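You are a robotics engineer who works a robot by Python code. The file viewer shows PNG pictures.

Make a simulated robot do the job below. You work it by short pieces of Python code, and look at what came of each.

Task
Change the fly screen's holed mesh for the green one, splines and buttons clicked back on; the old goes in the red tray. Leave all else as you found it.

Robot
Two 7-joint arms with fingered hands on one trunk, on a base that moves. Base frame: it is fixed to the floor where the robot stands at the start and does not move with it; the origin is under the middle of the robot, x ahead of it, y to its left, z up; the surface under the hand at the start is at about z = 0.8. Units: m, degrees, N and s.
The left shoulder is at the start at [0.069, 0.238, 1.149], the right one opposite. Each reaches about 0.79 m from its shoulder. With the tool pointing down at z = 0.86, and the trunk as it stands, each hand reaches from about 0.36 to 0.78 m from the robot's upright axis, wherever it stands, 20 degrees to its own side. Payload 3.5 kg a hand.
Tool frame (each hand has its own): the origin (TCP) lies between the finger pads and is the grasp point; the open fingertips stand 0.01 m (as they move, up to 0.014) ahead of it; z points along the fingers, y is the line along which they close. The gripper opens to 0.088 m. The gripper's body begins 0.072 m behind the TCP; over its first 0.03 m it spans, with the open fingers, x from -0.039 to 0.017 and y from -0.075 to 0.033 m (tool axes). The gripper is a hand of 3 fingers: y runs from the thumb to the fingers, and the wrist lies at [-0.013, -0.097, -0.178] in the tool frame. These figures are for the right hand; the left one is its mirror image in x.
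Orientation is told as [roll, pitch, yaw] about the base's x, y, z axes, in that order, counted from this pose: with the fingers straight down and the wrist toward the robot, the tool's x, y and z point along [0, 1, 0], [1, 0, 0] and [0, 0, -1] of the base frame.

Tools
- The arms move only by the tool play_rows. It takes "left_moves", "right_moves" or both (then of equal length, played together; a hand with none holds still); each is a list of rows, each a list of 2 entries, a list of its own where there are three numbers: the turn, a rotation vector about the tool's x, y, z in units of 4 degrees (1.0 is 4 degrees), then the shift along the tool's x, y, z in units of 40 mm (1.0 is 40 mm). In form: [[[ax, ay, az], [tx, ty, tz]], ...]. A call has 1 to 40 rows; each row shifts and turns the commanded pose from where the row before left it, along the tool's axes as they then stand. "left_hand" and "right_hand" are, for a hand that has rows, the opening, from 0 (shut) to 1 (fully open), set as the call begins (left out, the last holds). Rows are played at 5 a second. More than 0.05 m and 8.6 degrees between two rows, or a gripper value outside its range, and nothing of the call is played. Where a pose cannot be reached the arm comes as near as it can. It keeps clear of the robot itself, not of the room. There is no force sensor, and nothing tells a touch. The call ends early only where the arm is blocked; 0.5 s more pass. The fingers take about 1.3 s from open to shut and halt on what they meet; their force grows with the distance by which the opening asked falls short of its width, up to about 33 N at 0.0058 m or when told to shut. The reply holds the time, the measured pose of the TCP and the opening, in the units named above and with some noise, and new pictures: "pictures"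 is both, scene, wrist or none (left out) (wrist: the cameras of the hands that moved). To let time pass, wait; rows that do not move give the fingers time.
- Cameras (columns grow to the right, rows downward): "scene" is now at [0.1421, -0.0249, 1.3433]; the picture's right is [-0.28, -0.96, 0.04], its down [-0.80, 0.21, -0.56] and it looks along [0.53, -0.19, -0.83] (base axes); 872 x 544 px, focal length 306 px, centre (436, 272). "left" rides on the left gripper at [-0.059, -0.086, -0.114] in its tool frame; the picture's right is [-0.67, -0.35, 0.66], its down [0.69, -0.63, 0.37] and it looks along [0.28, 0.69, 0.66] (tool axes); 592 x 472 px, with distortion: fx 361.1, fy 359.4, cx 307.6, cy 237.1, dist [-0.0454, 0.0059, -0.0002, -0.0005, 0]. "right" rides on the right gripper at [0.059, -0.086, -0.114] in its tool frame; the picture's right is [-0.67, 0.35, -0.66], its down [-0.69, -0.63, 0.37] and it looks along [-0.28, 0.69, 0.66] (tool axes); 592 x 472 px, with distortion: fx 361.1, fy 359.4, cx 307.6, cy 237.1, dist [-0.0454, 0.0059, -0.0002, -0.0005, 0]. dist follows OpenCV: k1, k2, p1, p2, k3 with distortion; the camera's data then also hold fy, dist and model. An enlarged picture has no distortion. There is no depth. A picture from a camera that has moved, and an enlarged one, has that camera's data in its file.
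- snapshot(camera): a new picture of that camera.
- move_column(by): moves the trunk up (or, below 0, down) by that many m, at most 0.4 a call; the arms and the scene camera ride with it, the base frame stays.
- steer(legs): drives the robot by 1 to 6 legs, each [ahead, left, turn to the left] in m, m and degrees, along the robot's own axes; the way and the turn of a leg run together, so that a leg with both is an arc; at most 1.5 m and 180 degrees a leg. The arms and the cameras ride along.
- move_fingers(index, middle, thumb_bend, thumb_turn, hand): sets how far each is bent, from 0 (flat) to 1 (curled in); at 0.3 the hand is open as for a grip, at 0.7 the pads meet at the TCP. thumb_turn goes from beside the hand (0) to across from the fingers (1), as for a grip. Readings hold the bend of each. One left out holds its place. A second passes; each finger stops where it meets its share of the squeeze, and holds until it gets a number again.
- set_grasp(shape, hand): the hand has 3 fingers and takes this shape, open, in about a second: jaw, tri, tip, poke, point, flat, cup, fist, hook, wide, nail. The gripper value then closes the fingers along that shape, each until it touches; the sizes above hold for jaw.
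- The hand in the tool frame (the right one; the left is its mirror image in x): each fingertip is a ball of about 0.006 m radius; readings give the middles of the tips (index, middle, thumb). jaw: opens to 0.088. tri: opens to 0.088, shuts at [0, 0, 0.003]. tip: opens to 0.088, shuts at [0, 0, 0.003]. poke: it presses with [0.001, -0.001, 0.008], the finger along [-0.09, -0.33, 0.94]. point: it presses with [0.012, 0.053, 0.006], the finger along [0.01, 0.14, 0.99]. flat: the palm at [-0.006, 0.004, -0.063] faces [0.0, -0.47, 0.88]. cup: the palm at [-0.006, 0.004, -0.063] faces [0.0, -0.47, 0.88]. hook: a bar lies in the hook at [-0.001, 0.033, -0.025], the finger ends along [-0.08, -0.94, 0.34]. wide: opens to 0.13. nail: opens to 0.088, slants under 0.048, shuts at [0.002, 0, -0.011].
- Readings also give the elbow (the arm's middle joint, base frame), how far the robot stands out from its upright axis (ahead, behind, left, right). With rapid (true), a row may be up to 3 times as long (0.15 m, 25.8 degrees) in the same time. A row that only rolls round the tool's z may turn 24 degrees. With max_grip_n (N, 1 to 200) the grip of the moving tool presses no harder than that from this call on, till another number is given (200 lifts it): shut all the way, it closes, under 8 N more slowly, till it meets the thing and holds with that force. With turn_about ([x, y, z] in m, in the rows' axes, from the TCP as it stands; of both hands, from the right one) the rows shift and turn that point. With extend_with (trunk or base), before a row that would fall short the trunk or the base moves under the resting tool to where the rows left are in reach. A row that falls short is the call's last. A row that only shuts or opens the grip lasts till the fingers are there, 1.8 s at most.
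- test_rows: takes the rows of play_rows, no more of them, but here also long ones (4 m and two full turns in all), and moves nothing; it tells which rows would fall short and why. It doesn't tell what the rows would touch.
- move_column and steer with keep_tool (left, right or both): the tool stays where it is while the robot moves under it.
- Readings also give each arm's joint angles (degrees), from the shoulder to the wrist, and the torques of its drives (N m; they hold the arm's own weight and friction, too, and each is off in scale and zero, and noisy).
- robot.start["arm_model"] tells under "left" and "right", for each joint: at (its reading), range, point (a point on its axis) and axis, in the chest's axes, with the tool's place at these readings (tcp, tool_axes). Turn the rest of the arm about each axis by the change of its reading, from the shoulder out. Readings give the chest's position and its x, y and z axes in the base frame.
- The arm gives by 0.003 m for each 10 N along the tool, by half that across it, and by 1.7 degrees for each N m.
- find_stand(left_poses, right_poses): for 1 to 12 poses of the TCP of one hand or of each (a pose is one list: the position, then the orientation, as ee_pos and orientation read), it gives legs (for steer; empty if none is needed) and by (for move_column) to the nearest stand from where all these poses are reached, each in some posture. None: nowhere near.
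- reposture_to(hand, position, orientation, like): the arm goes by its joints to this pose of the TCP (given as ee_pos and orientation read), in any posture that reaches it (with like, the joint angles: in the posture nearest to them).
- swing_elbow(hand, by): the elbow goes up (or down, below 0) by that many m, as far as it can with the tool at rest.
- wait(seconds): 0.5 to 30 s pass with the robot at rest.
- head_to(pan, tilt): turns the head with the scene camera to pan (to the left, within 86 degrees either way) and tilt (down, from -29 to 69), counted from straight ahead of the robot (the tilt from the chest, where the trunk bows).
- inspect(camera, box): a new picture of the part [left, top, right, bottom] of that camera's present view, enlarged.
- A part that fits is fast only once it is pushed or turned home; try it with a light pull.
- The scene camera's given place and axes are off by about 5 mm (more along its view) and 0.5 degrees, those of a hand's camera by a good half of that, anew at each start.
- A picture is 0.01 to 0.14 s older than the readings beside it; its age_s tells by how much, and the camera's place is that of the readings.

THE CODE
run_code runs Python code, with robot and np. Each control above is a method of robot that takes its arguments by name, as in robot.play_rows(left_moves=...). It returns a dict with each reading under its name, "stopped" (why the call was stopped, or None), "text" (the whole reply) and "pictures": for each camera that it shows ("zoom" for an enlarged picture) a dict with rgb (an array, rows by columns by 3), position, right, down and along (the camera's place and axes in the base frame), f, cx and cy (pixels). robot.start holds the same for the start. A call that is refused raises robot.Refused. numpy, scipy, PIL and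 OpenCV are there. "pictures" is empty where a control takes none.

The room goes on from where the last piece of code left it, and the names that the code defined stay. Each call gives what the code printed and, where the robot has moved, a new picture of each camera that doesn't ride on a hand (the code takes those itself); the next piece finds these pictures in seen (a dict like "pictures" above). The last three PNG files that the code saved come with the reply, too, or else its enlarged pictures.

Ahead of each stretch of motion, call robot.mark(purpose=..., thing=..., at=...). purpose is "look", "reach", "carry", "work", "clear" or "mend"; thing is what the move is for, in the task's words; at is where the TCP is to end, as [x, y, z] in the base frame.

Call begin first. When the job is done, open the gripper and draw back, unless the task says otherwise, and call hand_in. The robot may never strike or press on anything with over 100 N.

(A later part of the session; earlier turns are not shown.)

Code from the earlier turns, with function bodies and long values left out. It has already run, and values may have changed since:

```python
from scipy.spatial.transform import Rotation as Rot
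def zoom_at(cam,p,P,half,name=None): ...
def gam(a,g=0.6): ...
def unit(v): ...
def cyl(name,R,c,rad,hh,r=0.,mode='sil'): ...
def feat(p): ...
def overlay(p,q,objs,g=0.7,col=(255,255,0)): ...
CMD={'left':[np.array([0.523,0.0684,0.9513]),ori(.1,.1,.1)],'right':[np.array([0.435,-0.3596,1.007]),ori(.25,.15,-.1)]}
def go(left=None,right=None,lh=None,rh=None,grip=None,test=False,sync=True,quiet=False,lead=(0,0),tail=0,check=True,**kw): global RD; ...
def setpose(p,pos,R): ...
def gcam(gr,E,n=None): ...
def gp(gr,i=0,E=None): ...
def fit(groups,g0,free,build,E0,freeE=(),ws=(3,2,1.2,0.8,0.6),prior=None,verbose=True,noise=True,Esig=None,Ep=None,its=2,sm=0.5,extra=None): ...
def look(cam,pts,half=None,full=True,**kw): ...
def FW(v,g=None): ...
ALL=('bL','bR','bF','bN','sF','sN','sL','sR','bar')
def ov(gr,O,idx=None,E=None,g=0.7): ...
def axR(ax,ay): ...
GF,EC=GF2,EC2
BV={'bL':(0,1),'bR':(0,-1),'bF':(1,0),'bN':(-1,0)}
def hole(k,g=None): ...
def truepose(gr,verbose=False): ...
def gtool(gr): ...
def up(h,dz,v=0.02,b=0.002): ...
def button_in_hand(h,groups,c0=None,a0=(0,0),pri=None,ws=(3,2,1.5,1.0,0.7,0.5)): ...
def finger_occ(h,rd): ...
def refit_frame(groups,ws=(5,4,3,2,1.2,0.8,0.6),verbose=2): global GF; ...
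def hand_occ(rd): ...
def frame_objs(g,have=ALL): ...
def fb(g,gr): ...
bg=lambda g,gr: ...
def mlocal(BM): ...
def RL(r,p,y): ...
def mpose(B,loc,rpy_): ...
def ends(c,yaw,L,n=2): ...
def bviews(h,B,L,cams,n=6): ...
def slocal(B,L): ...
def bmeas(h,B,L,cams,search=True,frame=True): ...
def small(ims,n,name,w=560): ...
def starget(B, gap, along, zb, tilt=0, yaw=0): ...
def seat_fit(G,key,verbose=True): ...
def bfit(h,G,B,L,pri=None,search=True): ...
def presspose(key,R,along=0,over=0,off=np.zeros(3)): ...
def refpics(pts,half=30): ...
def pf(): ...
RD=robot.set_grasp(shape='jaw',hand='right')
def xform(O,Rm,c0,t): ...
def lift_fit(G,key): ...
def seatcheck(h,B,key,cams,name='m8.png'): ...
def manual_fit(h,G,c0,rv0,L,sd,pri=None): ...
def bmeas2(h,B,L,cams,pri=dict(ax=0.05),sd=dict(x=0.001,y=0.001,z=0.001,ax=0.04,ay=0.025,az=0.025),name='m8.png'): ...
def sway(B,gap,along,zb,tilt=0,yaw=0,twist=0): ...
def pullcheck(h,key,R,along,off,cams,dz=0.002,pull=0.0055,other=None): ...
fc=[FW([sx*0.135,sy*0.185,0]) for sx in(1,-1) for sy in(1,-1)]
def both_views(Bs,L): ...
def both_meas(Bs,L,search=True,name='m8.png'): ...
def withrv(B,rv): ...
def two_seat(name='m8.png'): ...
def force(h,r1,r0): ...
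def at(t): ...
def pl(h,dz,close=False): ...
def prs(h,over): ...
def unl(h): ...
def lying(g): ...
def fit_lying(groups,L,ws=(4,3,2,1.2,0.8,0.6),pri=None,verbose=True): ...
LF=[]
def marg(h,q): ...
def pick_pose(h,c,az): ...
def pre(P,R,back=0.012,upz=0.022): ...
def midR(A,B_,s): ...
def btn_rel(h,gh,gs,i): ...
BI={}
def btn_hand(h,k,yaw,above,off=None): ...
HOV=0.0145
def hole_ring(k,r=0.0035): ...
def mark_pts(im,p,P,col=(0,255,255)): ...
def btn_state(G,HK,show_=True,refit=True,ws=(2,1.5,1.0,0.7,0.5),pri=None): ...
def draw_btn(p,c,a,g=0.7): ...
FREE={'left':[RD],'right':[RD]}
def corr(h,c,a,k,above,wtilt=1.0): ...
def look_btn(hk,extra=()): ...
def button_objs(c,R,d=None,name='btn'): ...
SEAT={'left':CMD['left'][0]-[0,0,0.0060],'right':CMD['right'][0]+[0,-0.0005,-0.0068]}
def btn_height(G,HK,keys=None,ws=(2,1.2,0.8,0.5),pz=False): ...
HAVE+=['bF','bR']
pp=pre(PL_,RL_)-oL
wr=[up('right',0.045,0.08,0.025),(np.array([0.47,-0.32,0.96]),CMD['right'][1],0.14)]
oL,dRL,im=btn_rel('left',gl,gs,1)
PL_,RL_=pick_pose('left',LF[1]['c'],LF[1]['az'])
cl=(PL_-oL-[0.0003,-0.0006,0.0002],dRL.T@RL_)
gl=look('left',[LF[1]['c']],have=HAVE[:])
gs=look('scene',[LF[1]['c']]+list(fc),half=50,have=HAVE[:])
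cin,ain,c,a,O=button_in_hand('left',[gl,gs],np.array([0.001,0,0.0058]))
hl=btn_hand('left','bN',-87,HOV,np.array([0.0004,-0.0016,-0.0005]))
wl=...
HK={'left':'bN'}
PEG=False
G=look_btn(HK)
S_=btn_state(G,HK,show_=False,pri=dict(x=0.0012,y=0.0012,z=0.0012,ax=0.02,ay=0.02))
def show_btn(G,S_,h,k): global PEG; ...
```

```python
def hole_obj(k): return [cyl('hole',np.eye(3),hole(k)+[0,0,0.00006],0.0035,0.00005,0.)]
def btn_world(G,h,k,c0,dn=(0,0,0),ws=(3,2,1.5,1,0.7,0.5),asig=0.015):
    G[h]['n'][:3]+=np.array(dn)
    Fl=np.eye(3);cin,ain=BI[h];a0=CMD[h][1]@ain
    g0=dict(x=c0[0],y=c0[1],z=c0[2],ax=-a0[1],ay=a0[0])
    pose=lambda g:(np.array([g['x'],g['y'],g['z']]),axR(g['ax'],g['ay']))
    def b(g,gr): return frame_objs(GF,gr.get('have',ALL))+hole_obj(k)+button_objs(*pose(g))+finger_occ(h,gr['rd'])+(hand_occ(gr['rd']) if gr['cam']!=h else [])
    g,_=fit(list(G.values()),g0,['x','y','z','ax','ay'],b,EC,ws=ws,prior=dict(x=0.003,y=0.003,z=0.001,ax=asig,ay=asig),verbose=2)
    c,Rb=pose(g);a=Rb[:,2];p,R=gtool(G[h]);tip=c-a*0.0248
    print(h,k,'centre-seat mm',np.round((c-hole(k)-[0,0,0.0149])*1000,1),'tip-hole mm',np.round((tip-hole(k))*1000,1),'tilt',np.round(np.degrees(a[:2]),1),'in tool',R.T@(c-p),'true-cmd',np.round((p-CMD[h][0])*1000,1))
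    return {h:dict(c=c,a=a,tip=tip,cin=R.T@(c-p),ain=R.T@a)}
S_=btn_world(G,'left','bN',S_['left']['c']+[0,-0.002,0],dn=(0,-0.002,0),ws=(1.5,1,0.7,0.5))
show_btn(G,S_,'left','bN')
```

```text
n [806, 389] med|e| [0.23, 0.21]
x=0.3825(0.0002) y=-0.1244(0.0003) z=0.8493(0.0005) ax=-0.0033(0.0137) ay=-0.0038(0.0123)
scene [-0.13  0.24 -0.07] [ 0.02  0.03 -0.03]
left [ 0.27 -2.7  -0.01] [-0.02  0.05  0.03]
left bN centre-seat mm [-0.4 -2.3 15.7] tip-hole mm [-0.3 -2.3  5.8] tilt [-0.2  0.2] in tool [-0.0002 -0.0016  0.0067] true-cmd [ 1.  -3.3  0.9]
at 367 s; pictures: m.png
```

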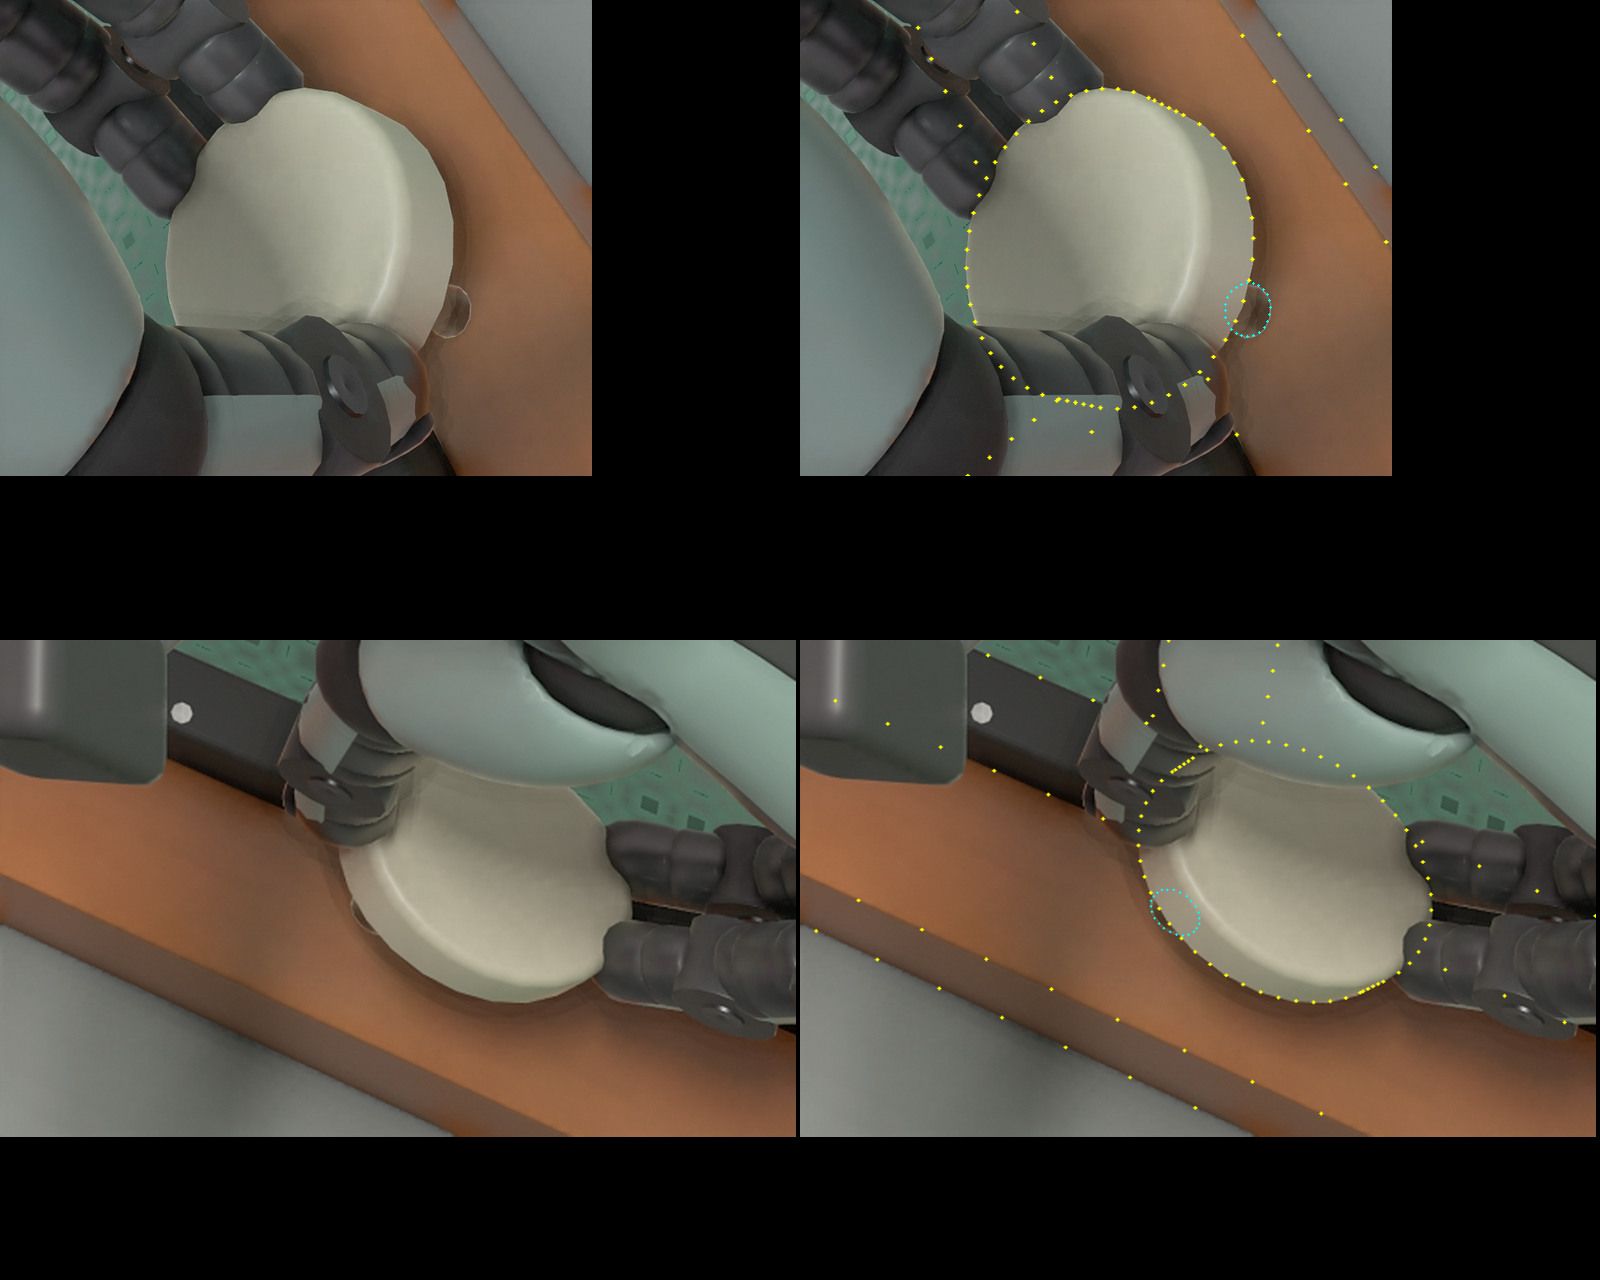

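```python
BI['left']=(S_['left']['cin'],S_['left']['ain'])
l1=corr('left',S_['left']['c']+[0,0.0002,0],S_['left']['a'],'bN',0.0125,0.7);l2=(l1[0]-[0,0,0.0060],l1[1])
robot.mark(purpose='carry',thing='the button into the near hole',at=[float(v) for v in l2[0]])
go(left=[(l1[0],l1[1],0.012,0.001),(l2[0],l2[1],0.008)])
print(force('left',RD,FREE['left']))
G=look_btn(HK)
p,R=G['left']['tp'];dn=CMD['left'][0]+[0.001,-0.003,0.0008]-p
S_=btn_world(G,'left','bN',hole('bN')+[0,0,0.0149+0.0065],dn=dn,ws=(2,1.5,1,0.7,0.5))
show_btn(G,S_,'left','bN')
```

```text
t 368.5 rows 6
left pos [ 0.3836 -0.123   0.8457] rpy [0.7, -0.1, -87.0] err mm [ 1.6 -2.3 -0.1] deg [-0.6 -0.3 -0. ] w 0.0235 
   q [64.9, 18.8, -64.6, 97.8, 80.1, -71.0, 16.6] elb [0.3344, 0.2565, 1.0007] 
   tq [11.85, 0.48, 5.75, 0.74, 0.05, 0.27, 0.15] tips [[-0.0053, 0.0169, 0.0031], [0.0093, 0.0159, 0.0023], [-0.0007, -0.0232, 0.0017]]
(array([ 0. , -1.6, -1.7]), np.float64(-0.2))
n [820, 308] med|e| [0.22, 0.17]
x=0.3831(0.0002) y=-0.1217(0.0003) z=0.8398(0.0005) ax=0.0042(0.0131) ay=-0.0032(0.0119)
scene [-0.1   0.14 -0.06] [ 0.03  0.02 -0.03]
left [ 0.37 -1.58  0.04] [ 0.02 -0.01  0.01]
left bN centre-seat mm [0.2 0.5 6.3] tip-hole mm [ 0.3  0.6 -3.6] tilt [-0.2 -0.2] in tool [-0.0003 -0.0019  0.0063] true-cmd [ 1.4 -2.9  0.3]
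at 369 s; pictures: scene, m.png
```

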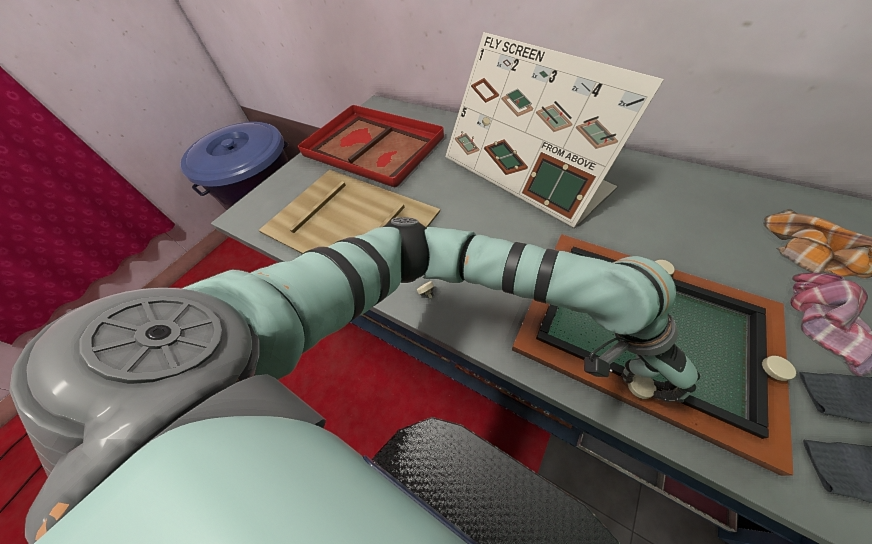

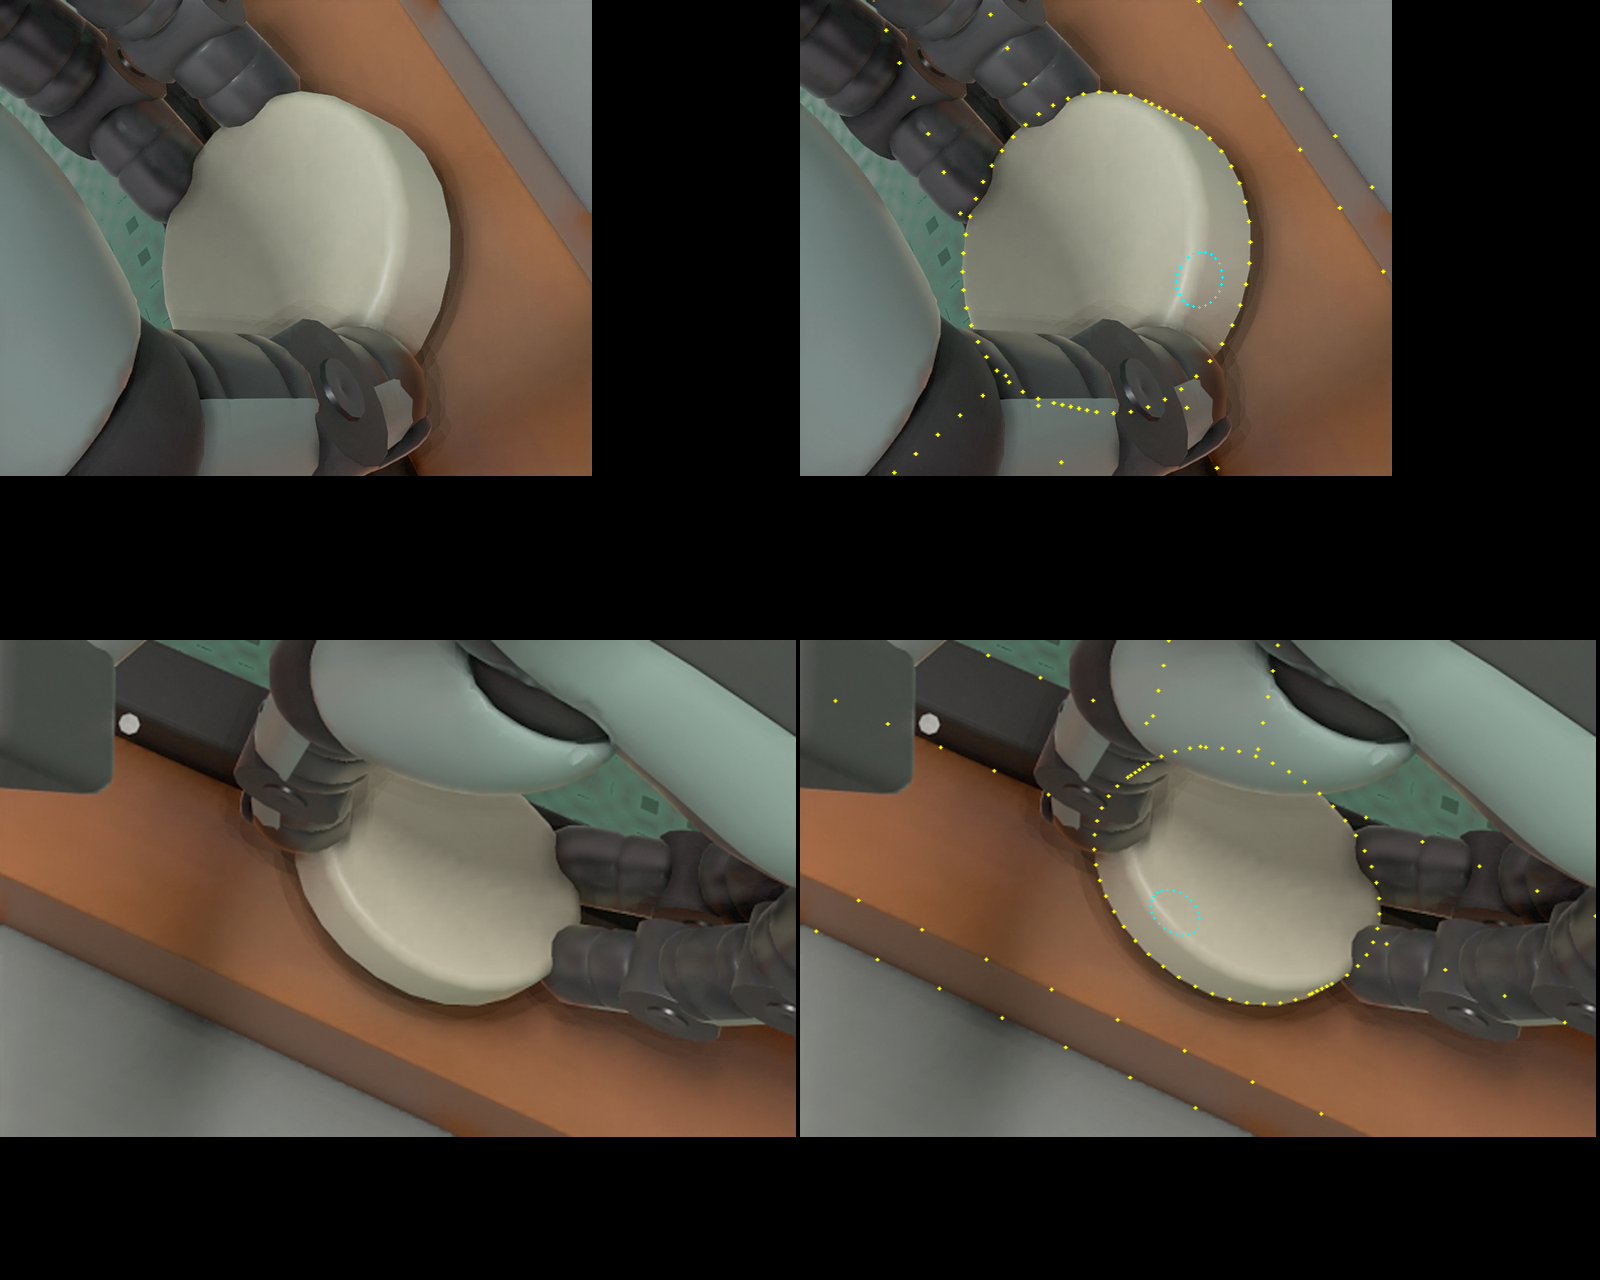

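```python
FREE['left'].append(RD)
SEAT['left']=CMD['left'][0]+[-0.0002,-0.0003,-0.0063]
robot.mark(purpose='work',thing='press the near button home',at=[float(v) for v in SEAT['left']])
go(left=[(SEAT['left']-[0,0,0.0095],CMD['left'][1],0.012)],tail=1)
print(force('left',RD,FREE['left']))
G=look_btn(HK);refit_frame([G['scene']],ws=(2,1.2,0.8,0.6),verbose=0)
S_=btn_world(G,'left','bN',hole('bN')+[0,0,0.0149],dn=(0,-0.0015,0),ws=(2,1.5,1,0.7,0.5));btn_height(G,HK);btn_height([G['scene']],HK)
show_btn(G,S_,'left','bN')
```

```text
t 370.6 rows 9
left pos [ 0.3829 -0.1246  0.8379] rpy [0.7, 0.0, -87.1] err mm [ 1.1 -3.6  7.9] deg [-0.5 -0.3 -0.1] w 0.0248 
   q [64.3, 18.2, -65.1, 96.5, 79.5, -70.2, 15.4] elb [0.3343, 0.2567, 0.9951] 
   tq [5.52, 3.51, -0.76, -2.48, -0.26, -1.22, 0.09] tips [[-0.0053, 0.0169, 0.0031], [0.0096, 0.0159, 0.0026], [-0.0007, -0.0232, 0.0017]]
(array([ -0.2,  -0.6, -18.9]), np.float64(-18.2))
frame moved mm [0.3 0.1] deg 0.02
n [867, 347] med|e| [0.25, 0.17]
x=0.3831(0.0002) y=-0.1219(0.0003) z=0.8337(0.0005) ax=0.0035(0.0121) ay=-0.0057(0.0118)
scene [ 0.01  0.06 -0.14] [ 0.02  0.02 -0.  ]
left [ 0.22 -0.42 -0.63] [-0.02  0.01  0.05]
left bN centre-seat mm [-0.   0.2  0.2] tip-hole mm [ 0.1  0.3 -9.7] tilt [-0.3 -0.2] in tool [ 0.     -0.0028  0.0043] true-cmd [ 1.3 -3.7  8.1]
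bN height over seat mm 0.01
bN height over seat mm -0.01
at 371 s; pictures: scene, m.png
```

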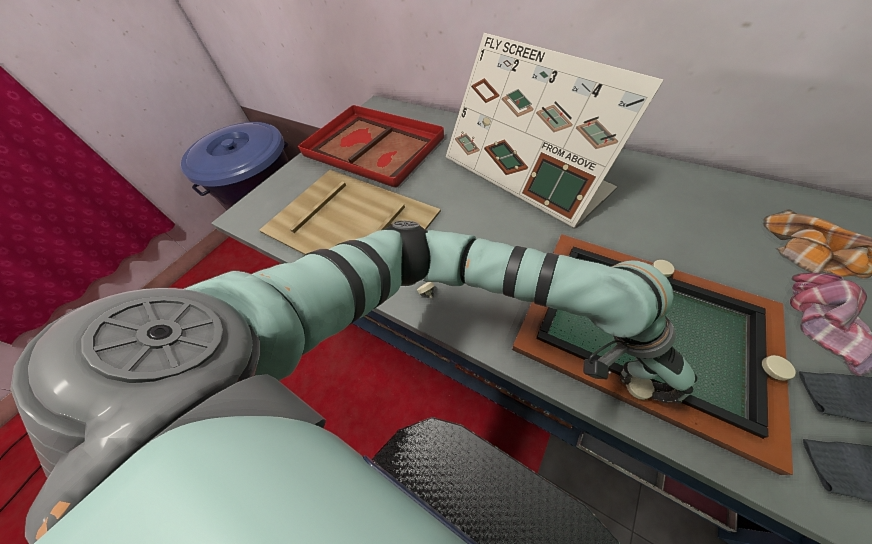

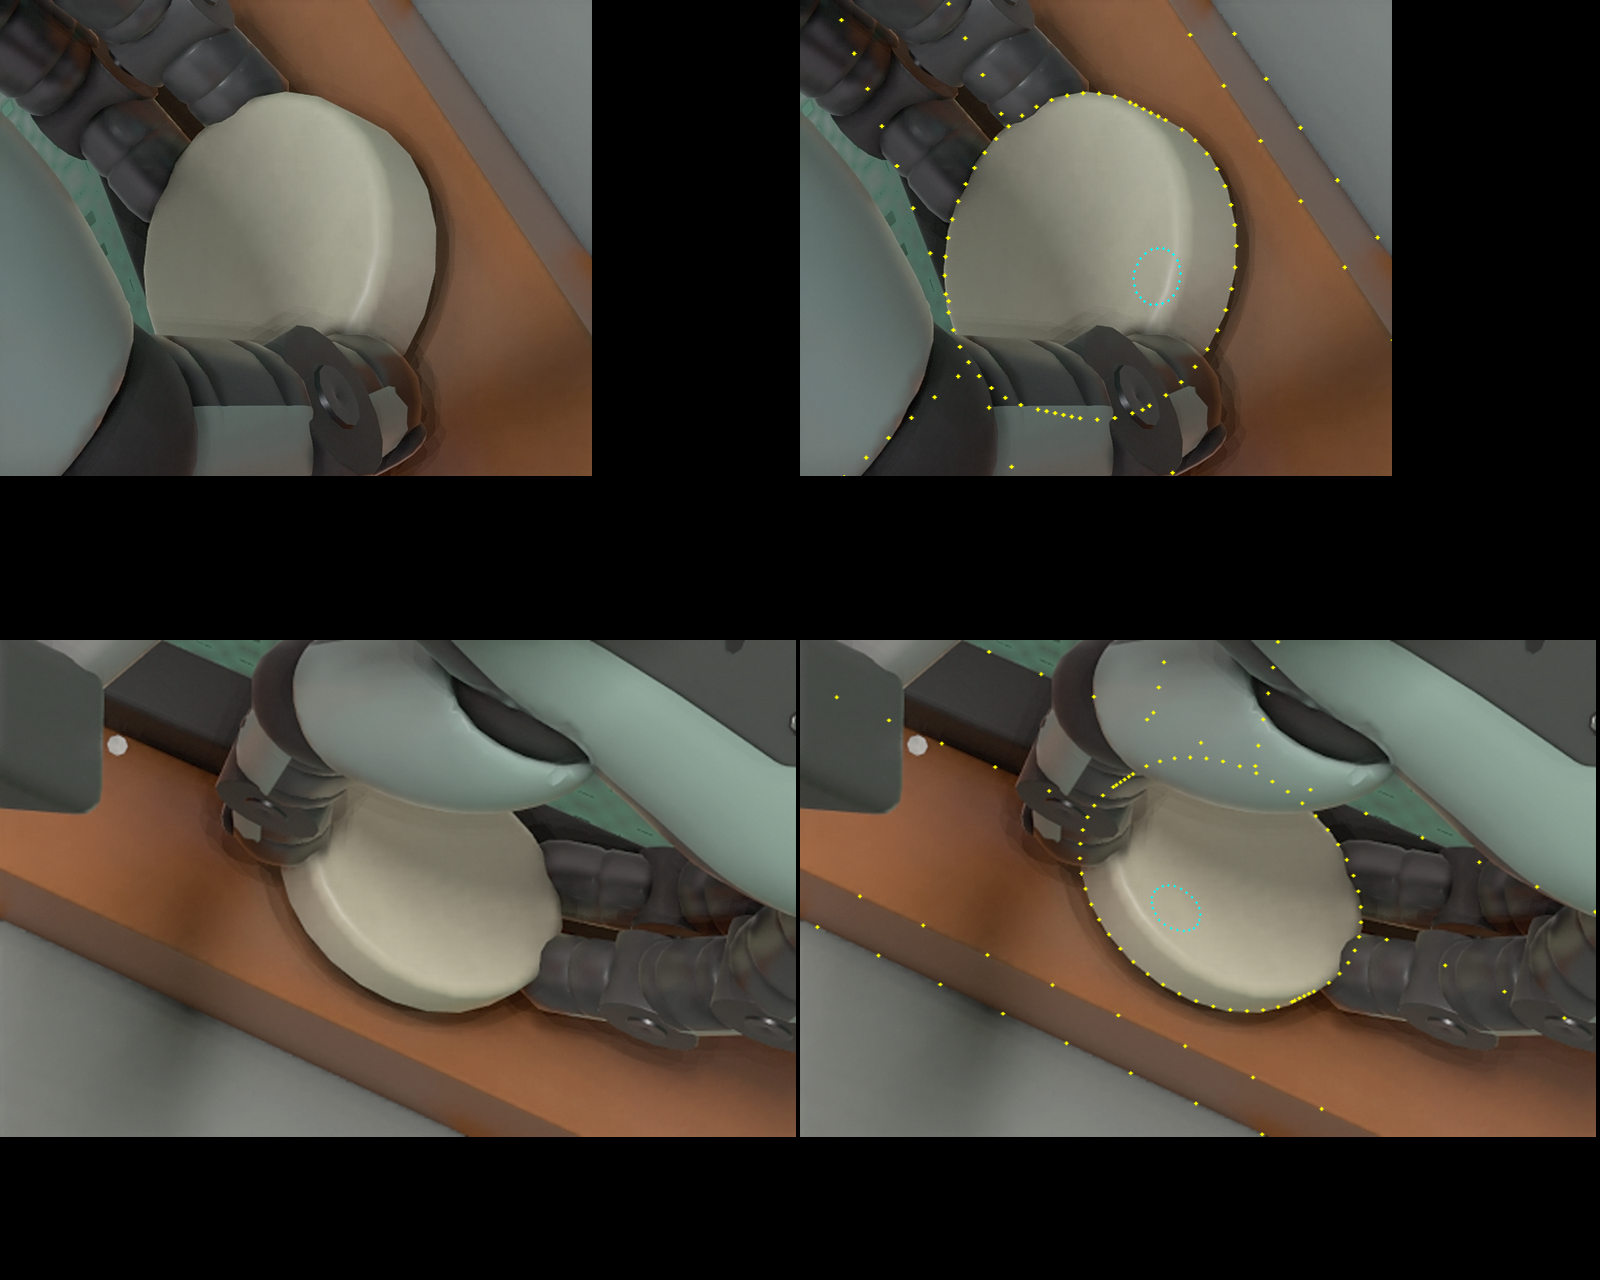

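```python
robot.mark(purpose='work',thing='light pull on the near button',at=[float(v) for v in SEAT['left']+[0,0,0.0026]])
Gp=G
go(left=[(SEAT['left']+[0,0,0.0026],CMD['left'][1],0.014)],tail=1)
print(force('left',RD,FREE['left']))
G=look_btn(HK)
G['left']['n'][:3]=[0.0003,-0.0015,0]
btn_height(G,HK);btn_height([G['scene']],HK);btn_height([G['left']],HK)
for k,g in G.items(): print(k,np.round(g['n'][:3]*1000,2),np.round(np.degrees(g['n'][3:]),2))
print('true-cmd vs frame',np.round((gtool(G['left'])[0]-CMD['left'][0])*1000,1))
S_={'left':dict(c=hole('bN')+[0,0,0.0149],a=np.array([0,0,1.]))}
show_btn(G,S_,'left','bN')
```

```text
t 371.9 rows 6
left pos [ 0.3845 -0.1229  0.8401] rpy [0.5, 0.0, -87.0] err mm [ 2.7 -1.9 -2. ] deg [-0.5 -0.1 -0. ] w 0.0236 
   q [64.8, 18.5, -65.1, 97.1, 79.9, -70.7, 16.2] elb [0.3325, 0.2564, 0.9982] 
   tq [12.97, 1.19, 8.55, 1.47, -0.24, 0.5, 0.16] tips [[-0.0053, 0.0169, 0.0031], [0.0096, 0.0159, 0.0026], [-0.0007, -0.0232, 0.0017]]
(array([1.7, 0.5, 5.1]), np.float64(4.2))
bN height over seat mm 0.26
bN height over seat mm 0.39
bN height over seat mm 0.20
scene [-0.41  0.07 -0.18] [ 0.04  0.   -0.01]
left [-0.75 -1.   -0.41] [ 0.05 -0.05  0.03]
true-cmd vs frame [ 1.4 -3.2 -2. ]
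at 372 s; pictures: scene, m.png
```

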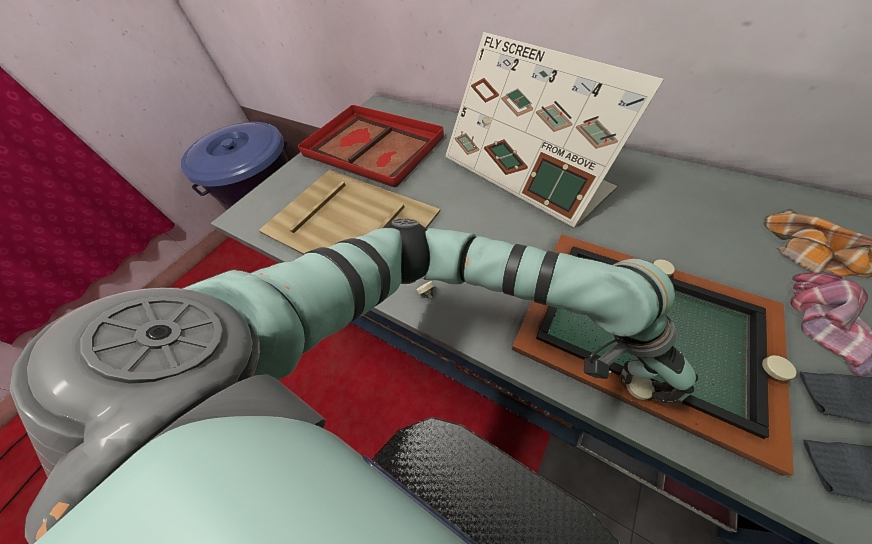

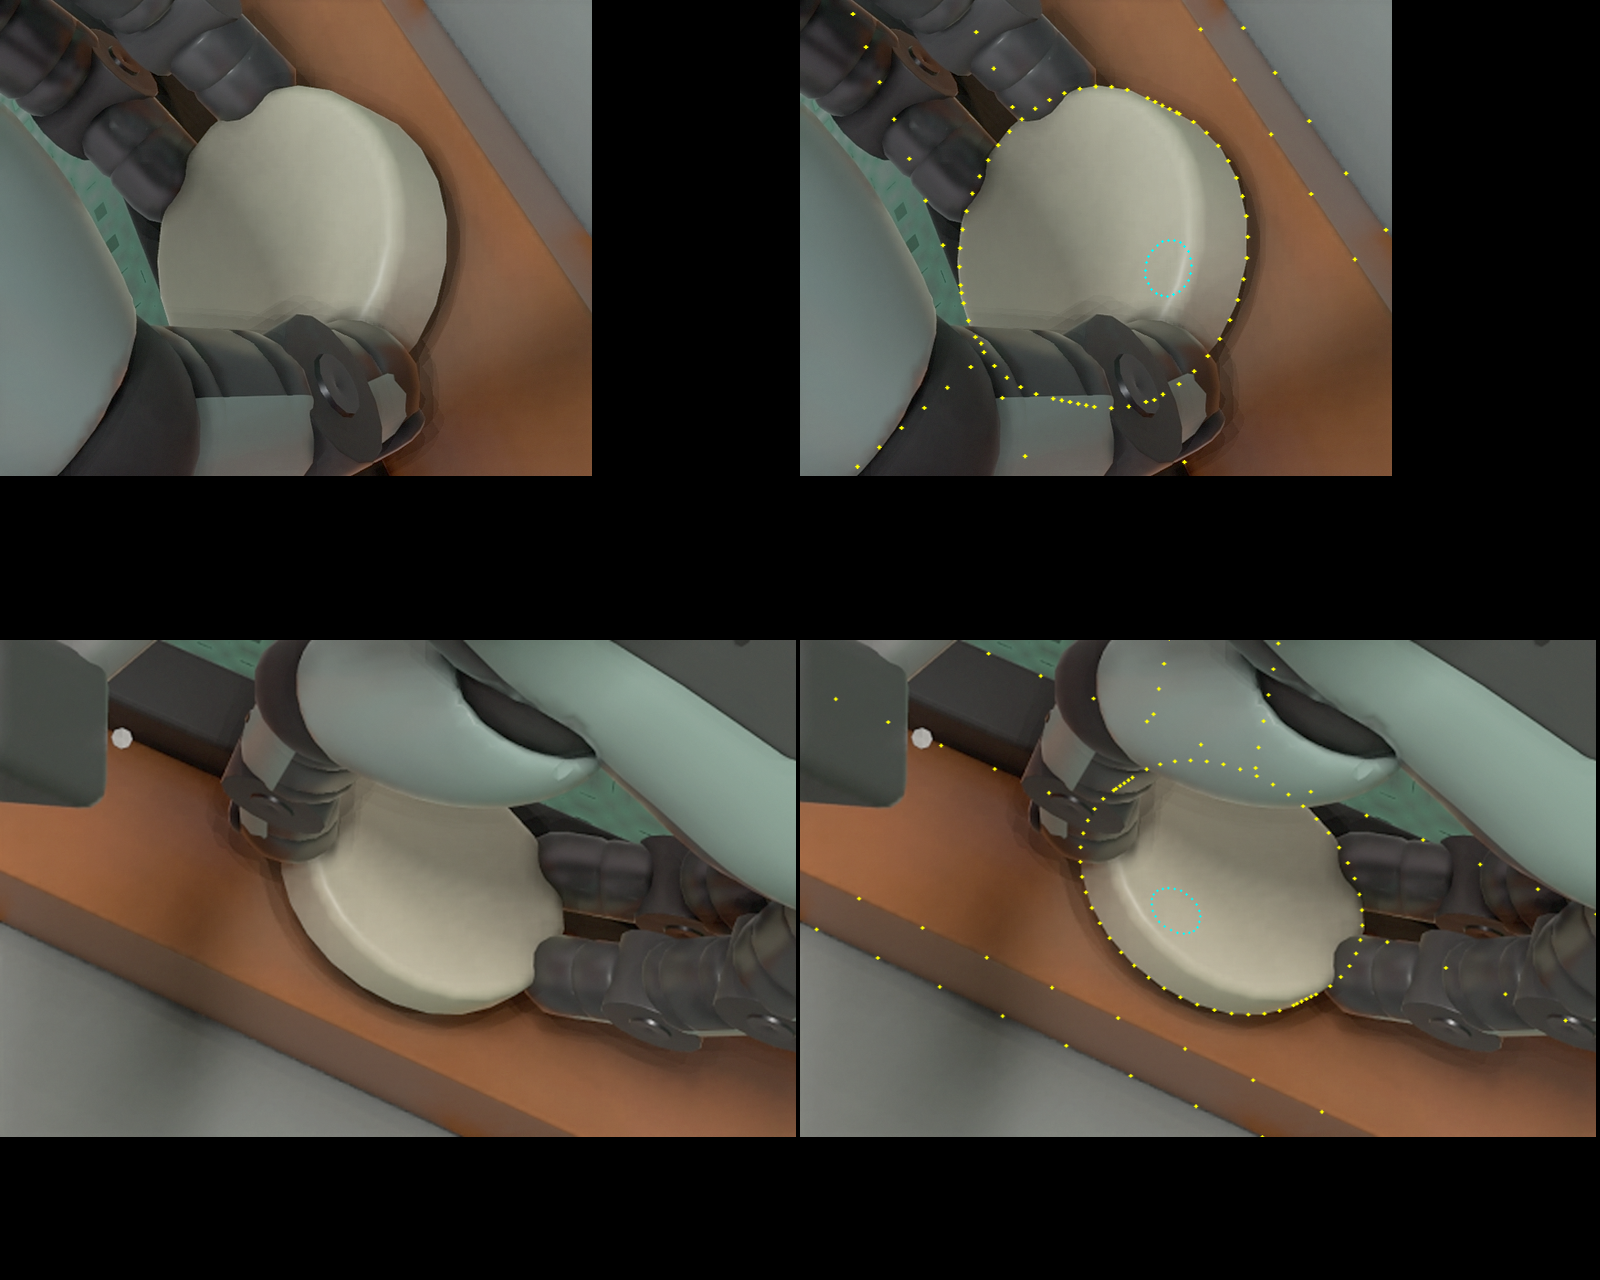

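```python
robot.mark(purpose='clear',thing='the near button',at=[float(v) for v in SEAT['left']+[0,0,0.04]])
go(left=[(SEAT['left'],CMD['left'][1],0.012)],quiet=True)
HAVE+=['bN']
PL_,RL_=pick_pose('left',LF[0]['c'],LF[0]['az'])
oL=np.array([0.0008,-0.0008,-0.0022]);dRL=Rot.from_rotvec(np.radians([-0.55,-0.3,0.0])).as_matrix()
pp=pre(PL_,RL_)-oL
wl=[up('left',0.04,0.08,0.02),(np.array([0.39,0.10,0.905]),midR(CMD['left'][1],RL_,0.55),0.22,0.06),(pp+[0.0,-0.02,0.035],midR(CMD['left'][1],RL_,0.94),0.22,0.03),(pp,dRL.T@RL_,0.1)]
robot.mark(purpose='reach',thing='the button for the left hole',at=[float(v) for v in PL_])
go(left=wl,lead=(3,0),lh=0.64)
gs=look('scene',[LF[0]['c']]+[hole(k) for k in BV]+list(fc),half=50,have=HAVE[:])
gl=look('left',[LF[0]['c']],have=HAVE[:])
refit_frame([gs],ws=(3,2,1.2,0.8,0.6))
btn_height([gs],None,['bF','bR','bN'])
PEG=True
oL,dRL,im=btn_rel('left',gl,gs,0)
small(im+ov(gs,fb(GF,gs),[2,5]),2,'m.png',w=640)
```

```text
t 378.2 rows 18
left pos [0.389  0.2875 0.8495] rpy [-51.7, 0.2, -24.4] err mm [ 0.8 -1.7 -2.7] deg [-0.4 -0.2  0. ] w 0.056 
   q [7.1, 70.2, -18.8, 99.9, 145.2, -58.4, -4.5] elb [0.0905, 0.5235, 1.0323] 
   tq [5.96, 9.63, 6.12, -0.08, 0.24, 0.11, 0.18] tips [[-0.0055, 0.0339, 0.0046], [0.0093, 0.0339, 0.0039], [0.0002, -0.0347, 0.003]]
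n [1577] med|e| [0.19]
cx=0.5077(0.0006) cy=-0.1171(0.0009) yaw=0.0416(0.0018)
scene [-0.    0.   -0.29] [ 0.01  0.02 -0.  ]
frame moved mm [ 0.5 -0.1] deg 0.03
bF height over seat mm -0.27
bR height over seat mm -0.09
bN height over seat mm -0.07
n [1802, 834] med|e| [0.19, 0.21]
x=0.3836(0.0002) y=0.2756(0.0001) z=0.8159(0.0002) az=1.1517(0.0109)
left btn [0.3836 0.2756 0.8159] 65.98775389596457 true-cmd [ 0.8 -1.1 -3.2] [-0.5 -0.1  0.2]
at 378 s; pictures: scene, m.png
```

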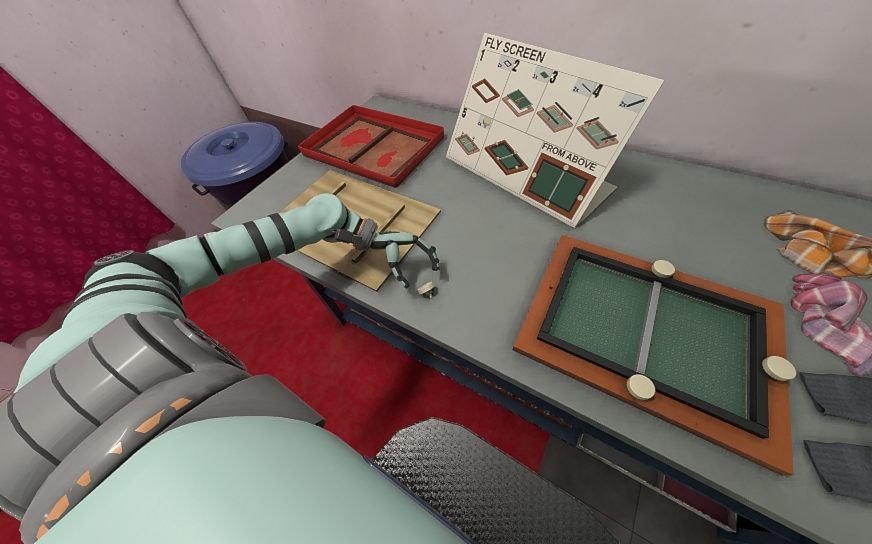

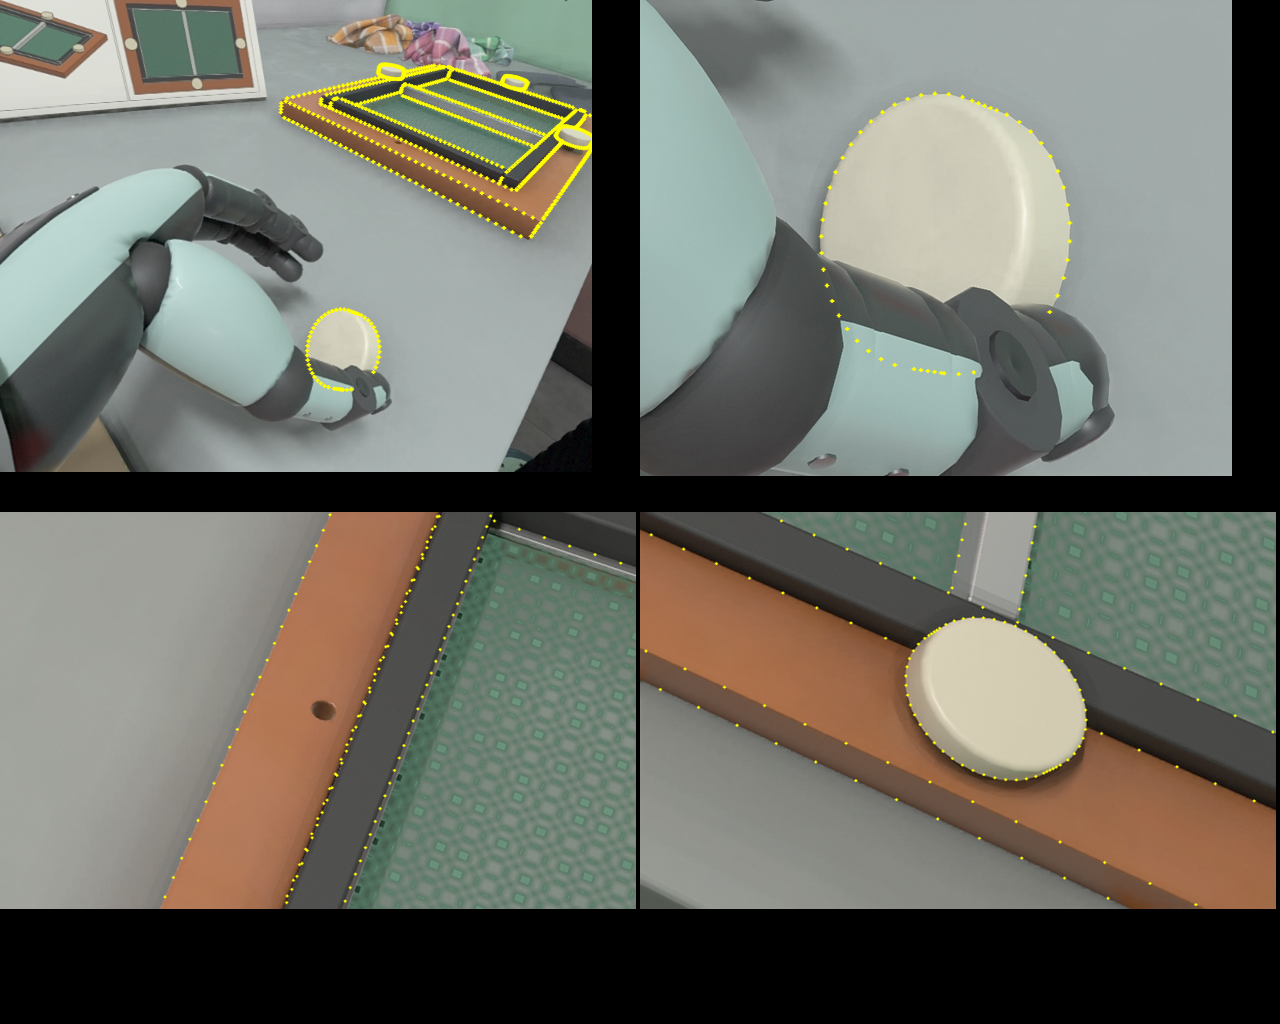

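```python
pts=[FW([-0.1,0.157,0.005]),FW([0.1,0.157,0.005]),FW([0,0.157,0.005]),hole('bF')+[0,0,0.01],hole('bR')+[0,0,0.01],hole('bN')+[0,0,0.01]]
gl2=look('left',pts,half=50,have=HAVE[:]);truepose(gl2)
gs2=look('scene',[FW([sx*0.1,sy*0.157,0.005]) for sx in(-1,1) for sy in(-1,1)]+[hole(k) for k in BV],half=40,have=HAVE[:])
for k in('sL','sR','sN','sF'): seat_fit([gs2,gl2],k)
small([gam(p['rgb'],0.6) for p in gl2['pics'][1:]],3,'m.png',w=590)
```

```text
sL off seat mm: along 0.1 side -0.0 up 0.0; ends up -0.0 0.0
sR off seat mm: along 0.2 side -0.3 up -0.0; ends up 0.1 -0.2
sN off seat mm: along 0.1 side 0.3 up 0.6; ends up -0.0 1.3
sF off seat mm: along 0.1 side -0.3 up -0.1; ends up -0.4 0.2
at 378 s; pictures: m.png
```

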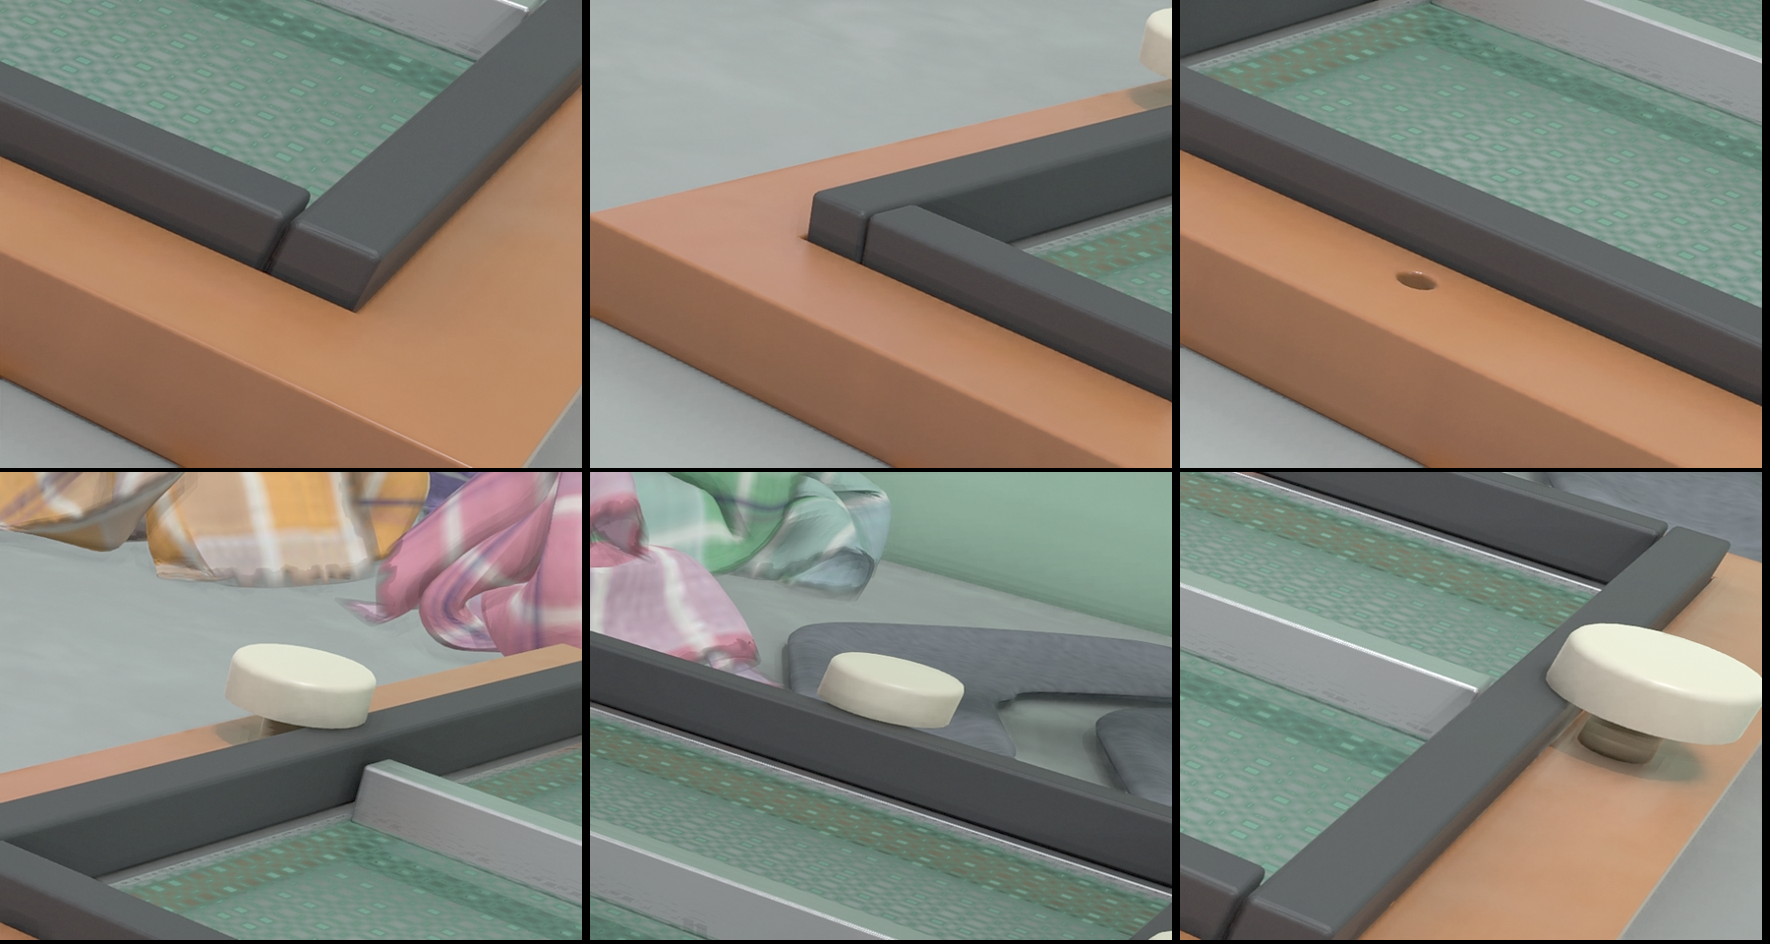

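```python
q=gp(gl2)
ims=[]
for P in (FW([-0.1066,0.157,0.007]),FW([-0.1066,-0.157,0.007])):
    z=zoom_at('left',q,P,26);feat(z);pz=setpose(z,*gcam(gl2,EC));ims+=[gam(z['rgb'],0.5),overlay(z,pz,frame_objs(GF,HAVE),0.5)]
small(ims,2,'m.png',w=700)
small(ov(gs2,frame_objs(GF,HAVE),[1,2],g=0.5)+[gam(gs2['pics'][i]['rgb'],0.5) for i in(1,2)],2,'m2.png',w=800)
```

```text
at 378 s; pictures: m.png, m2.png
```

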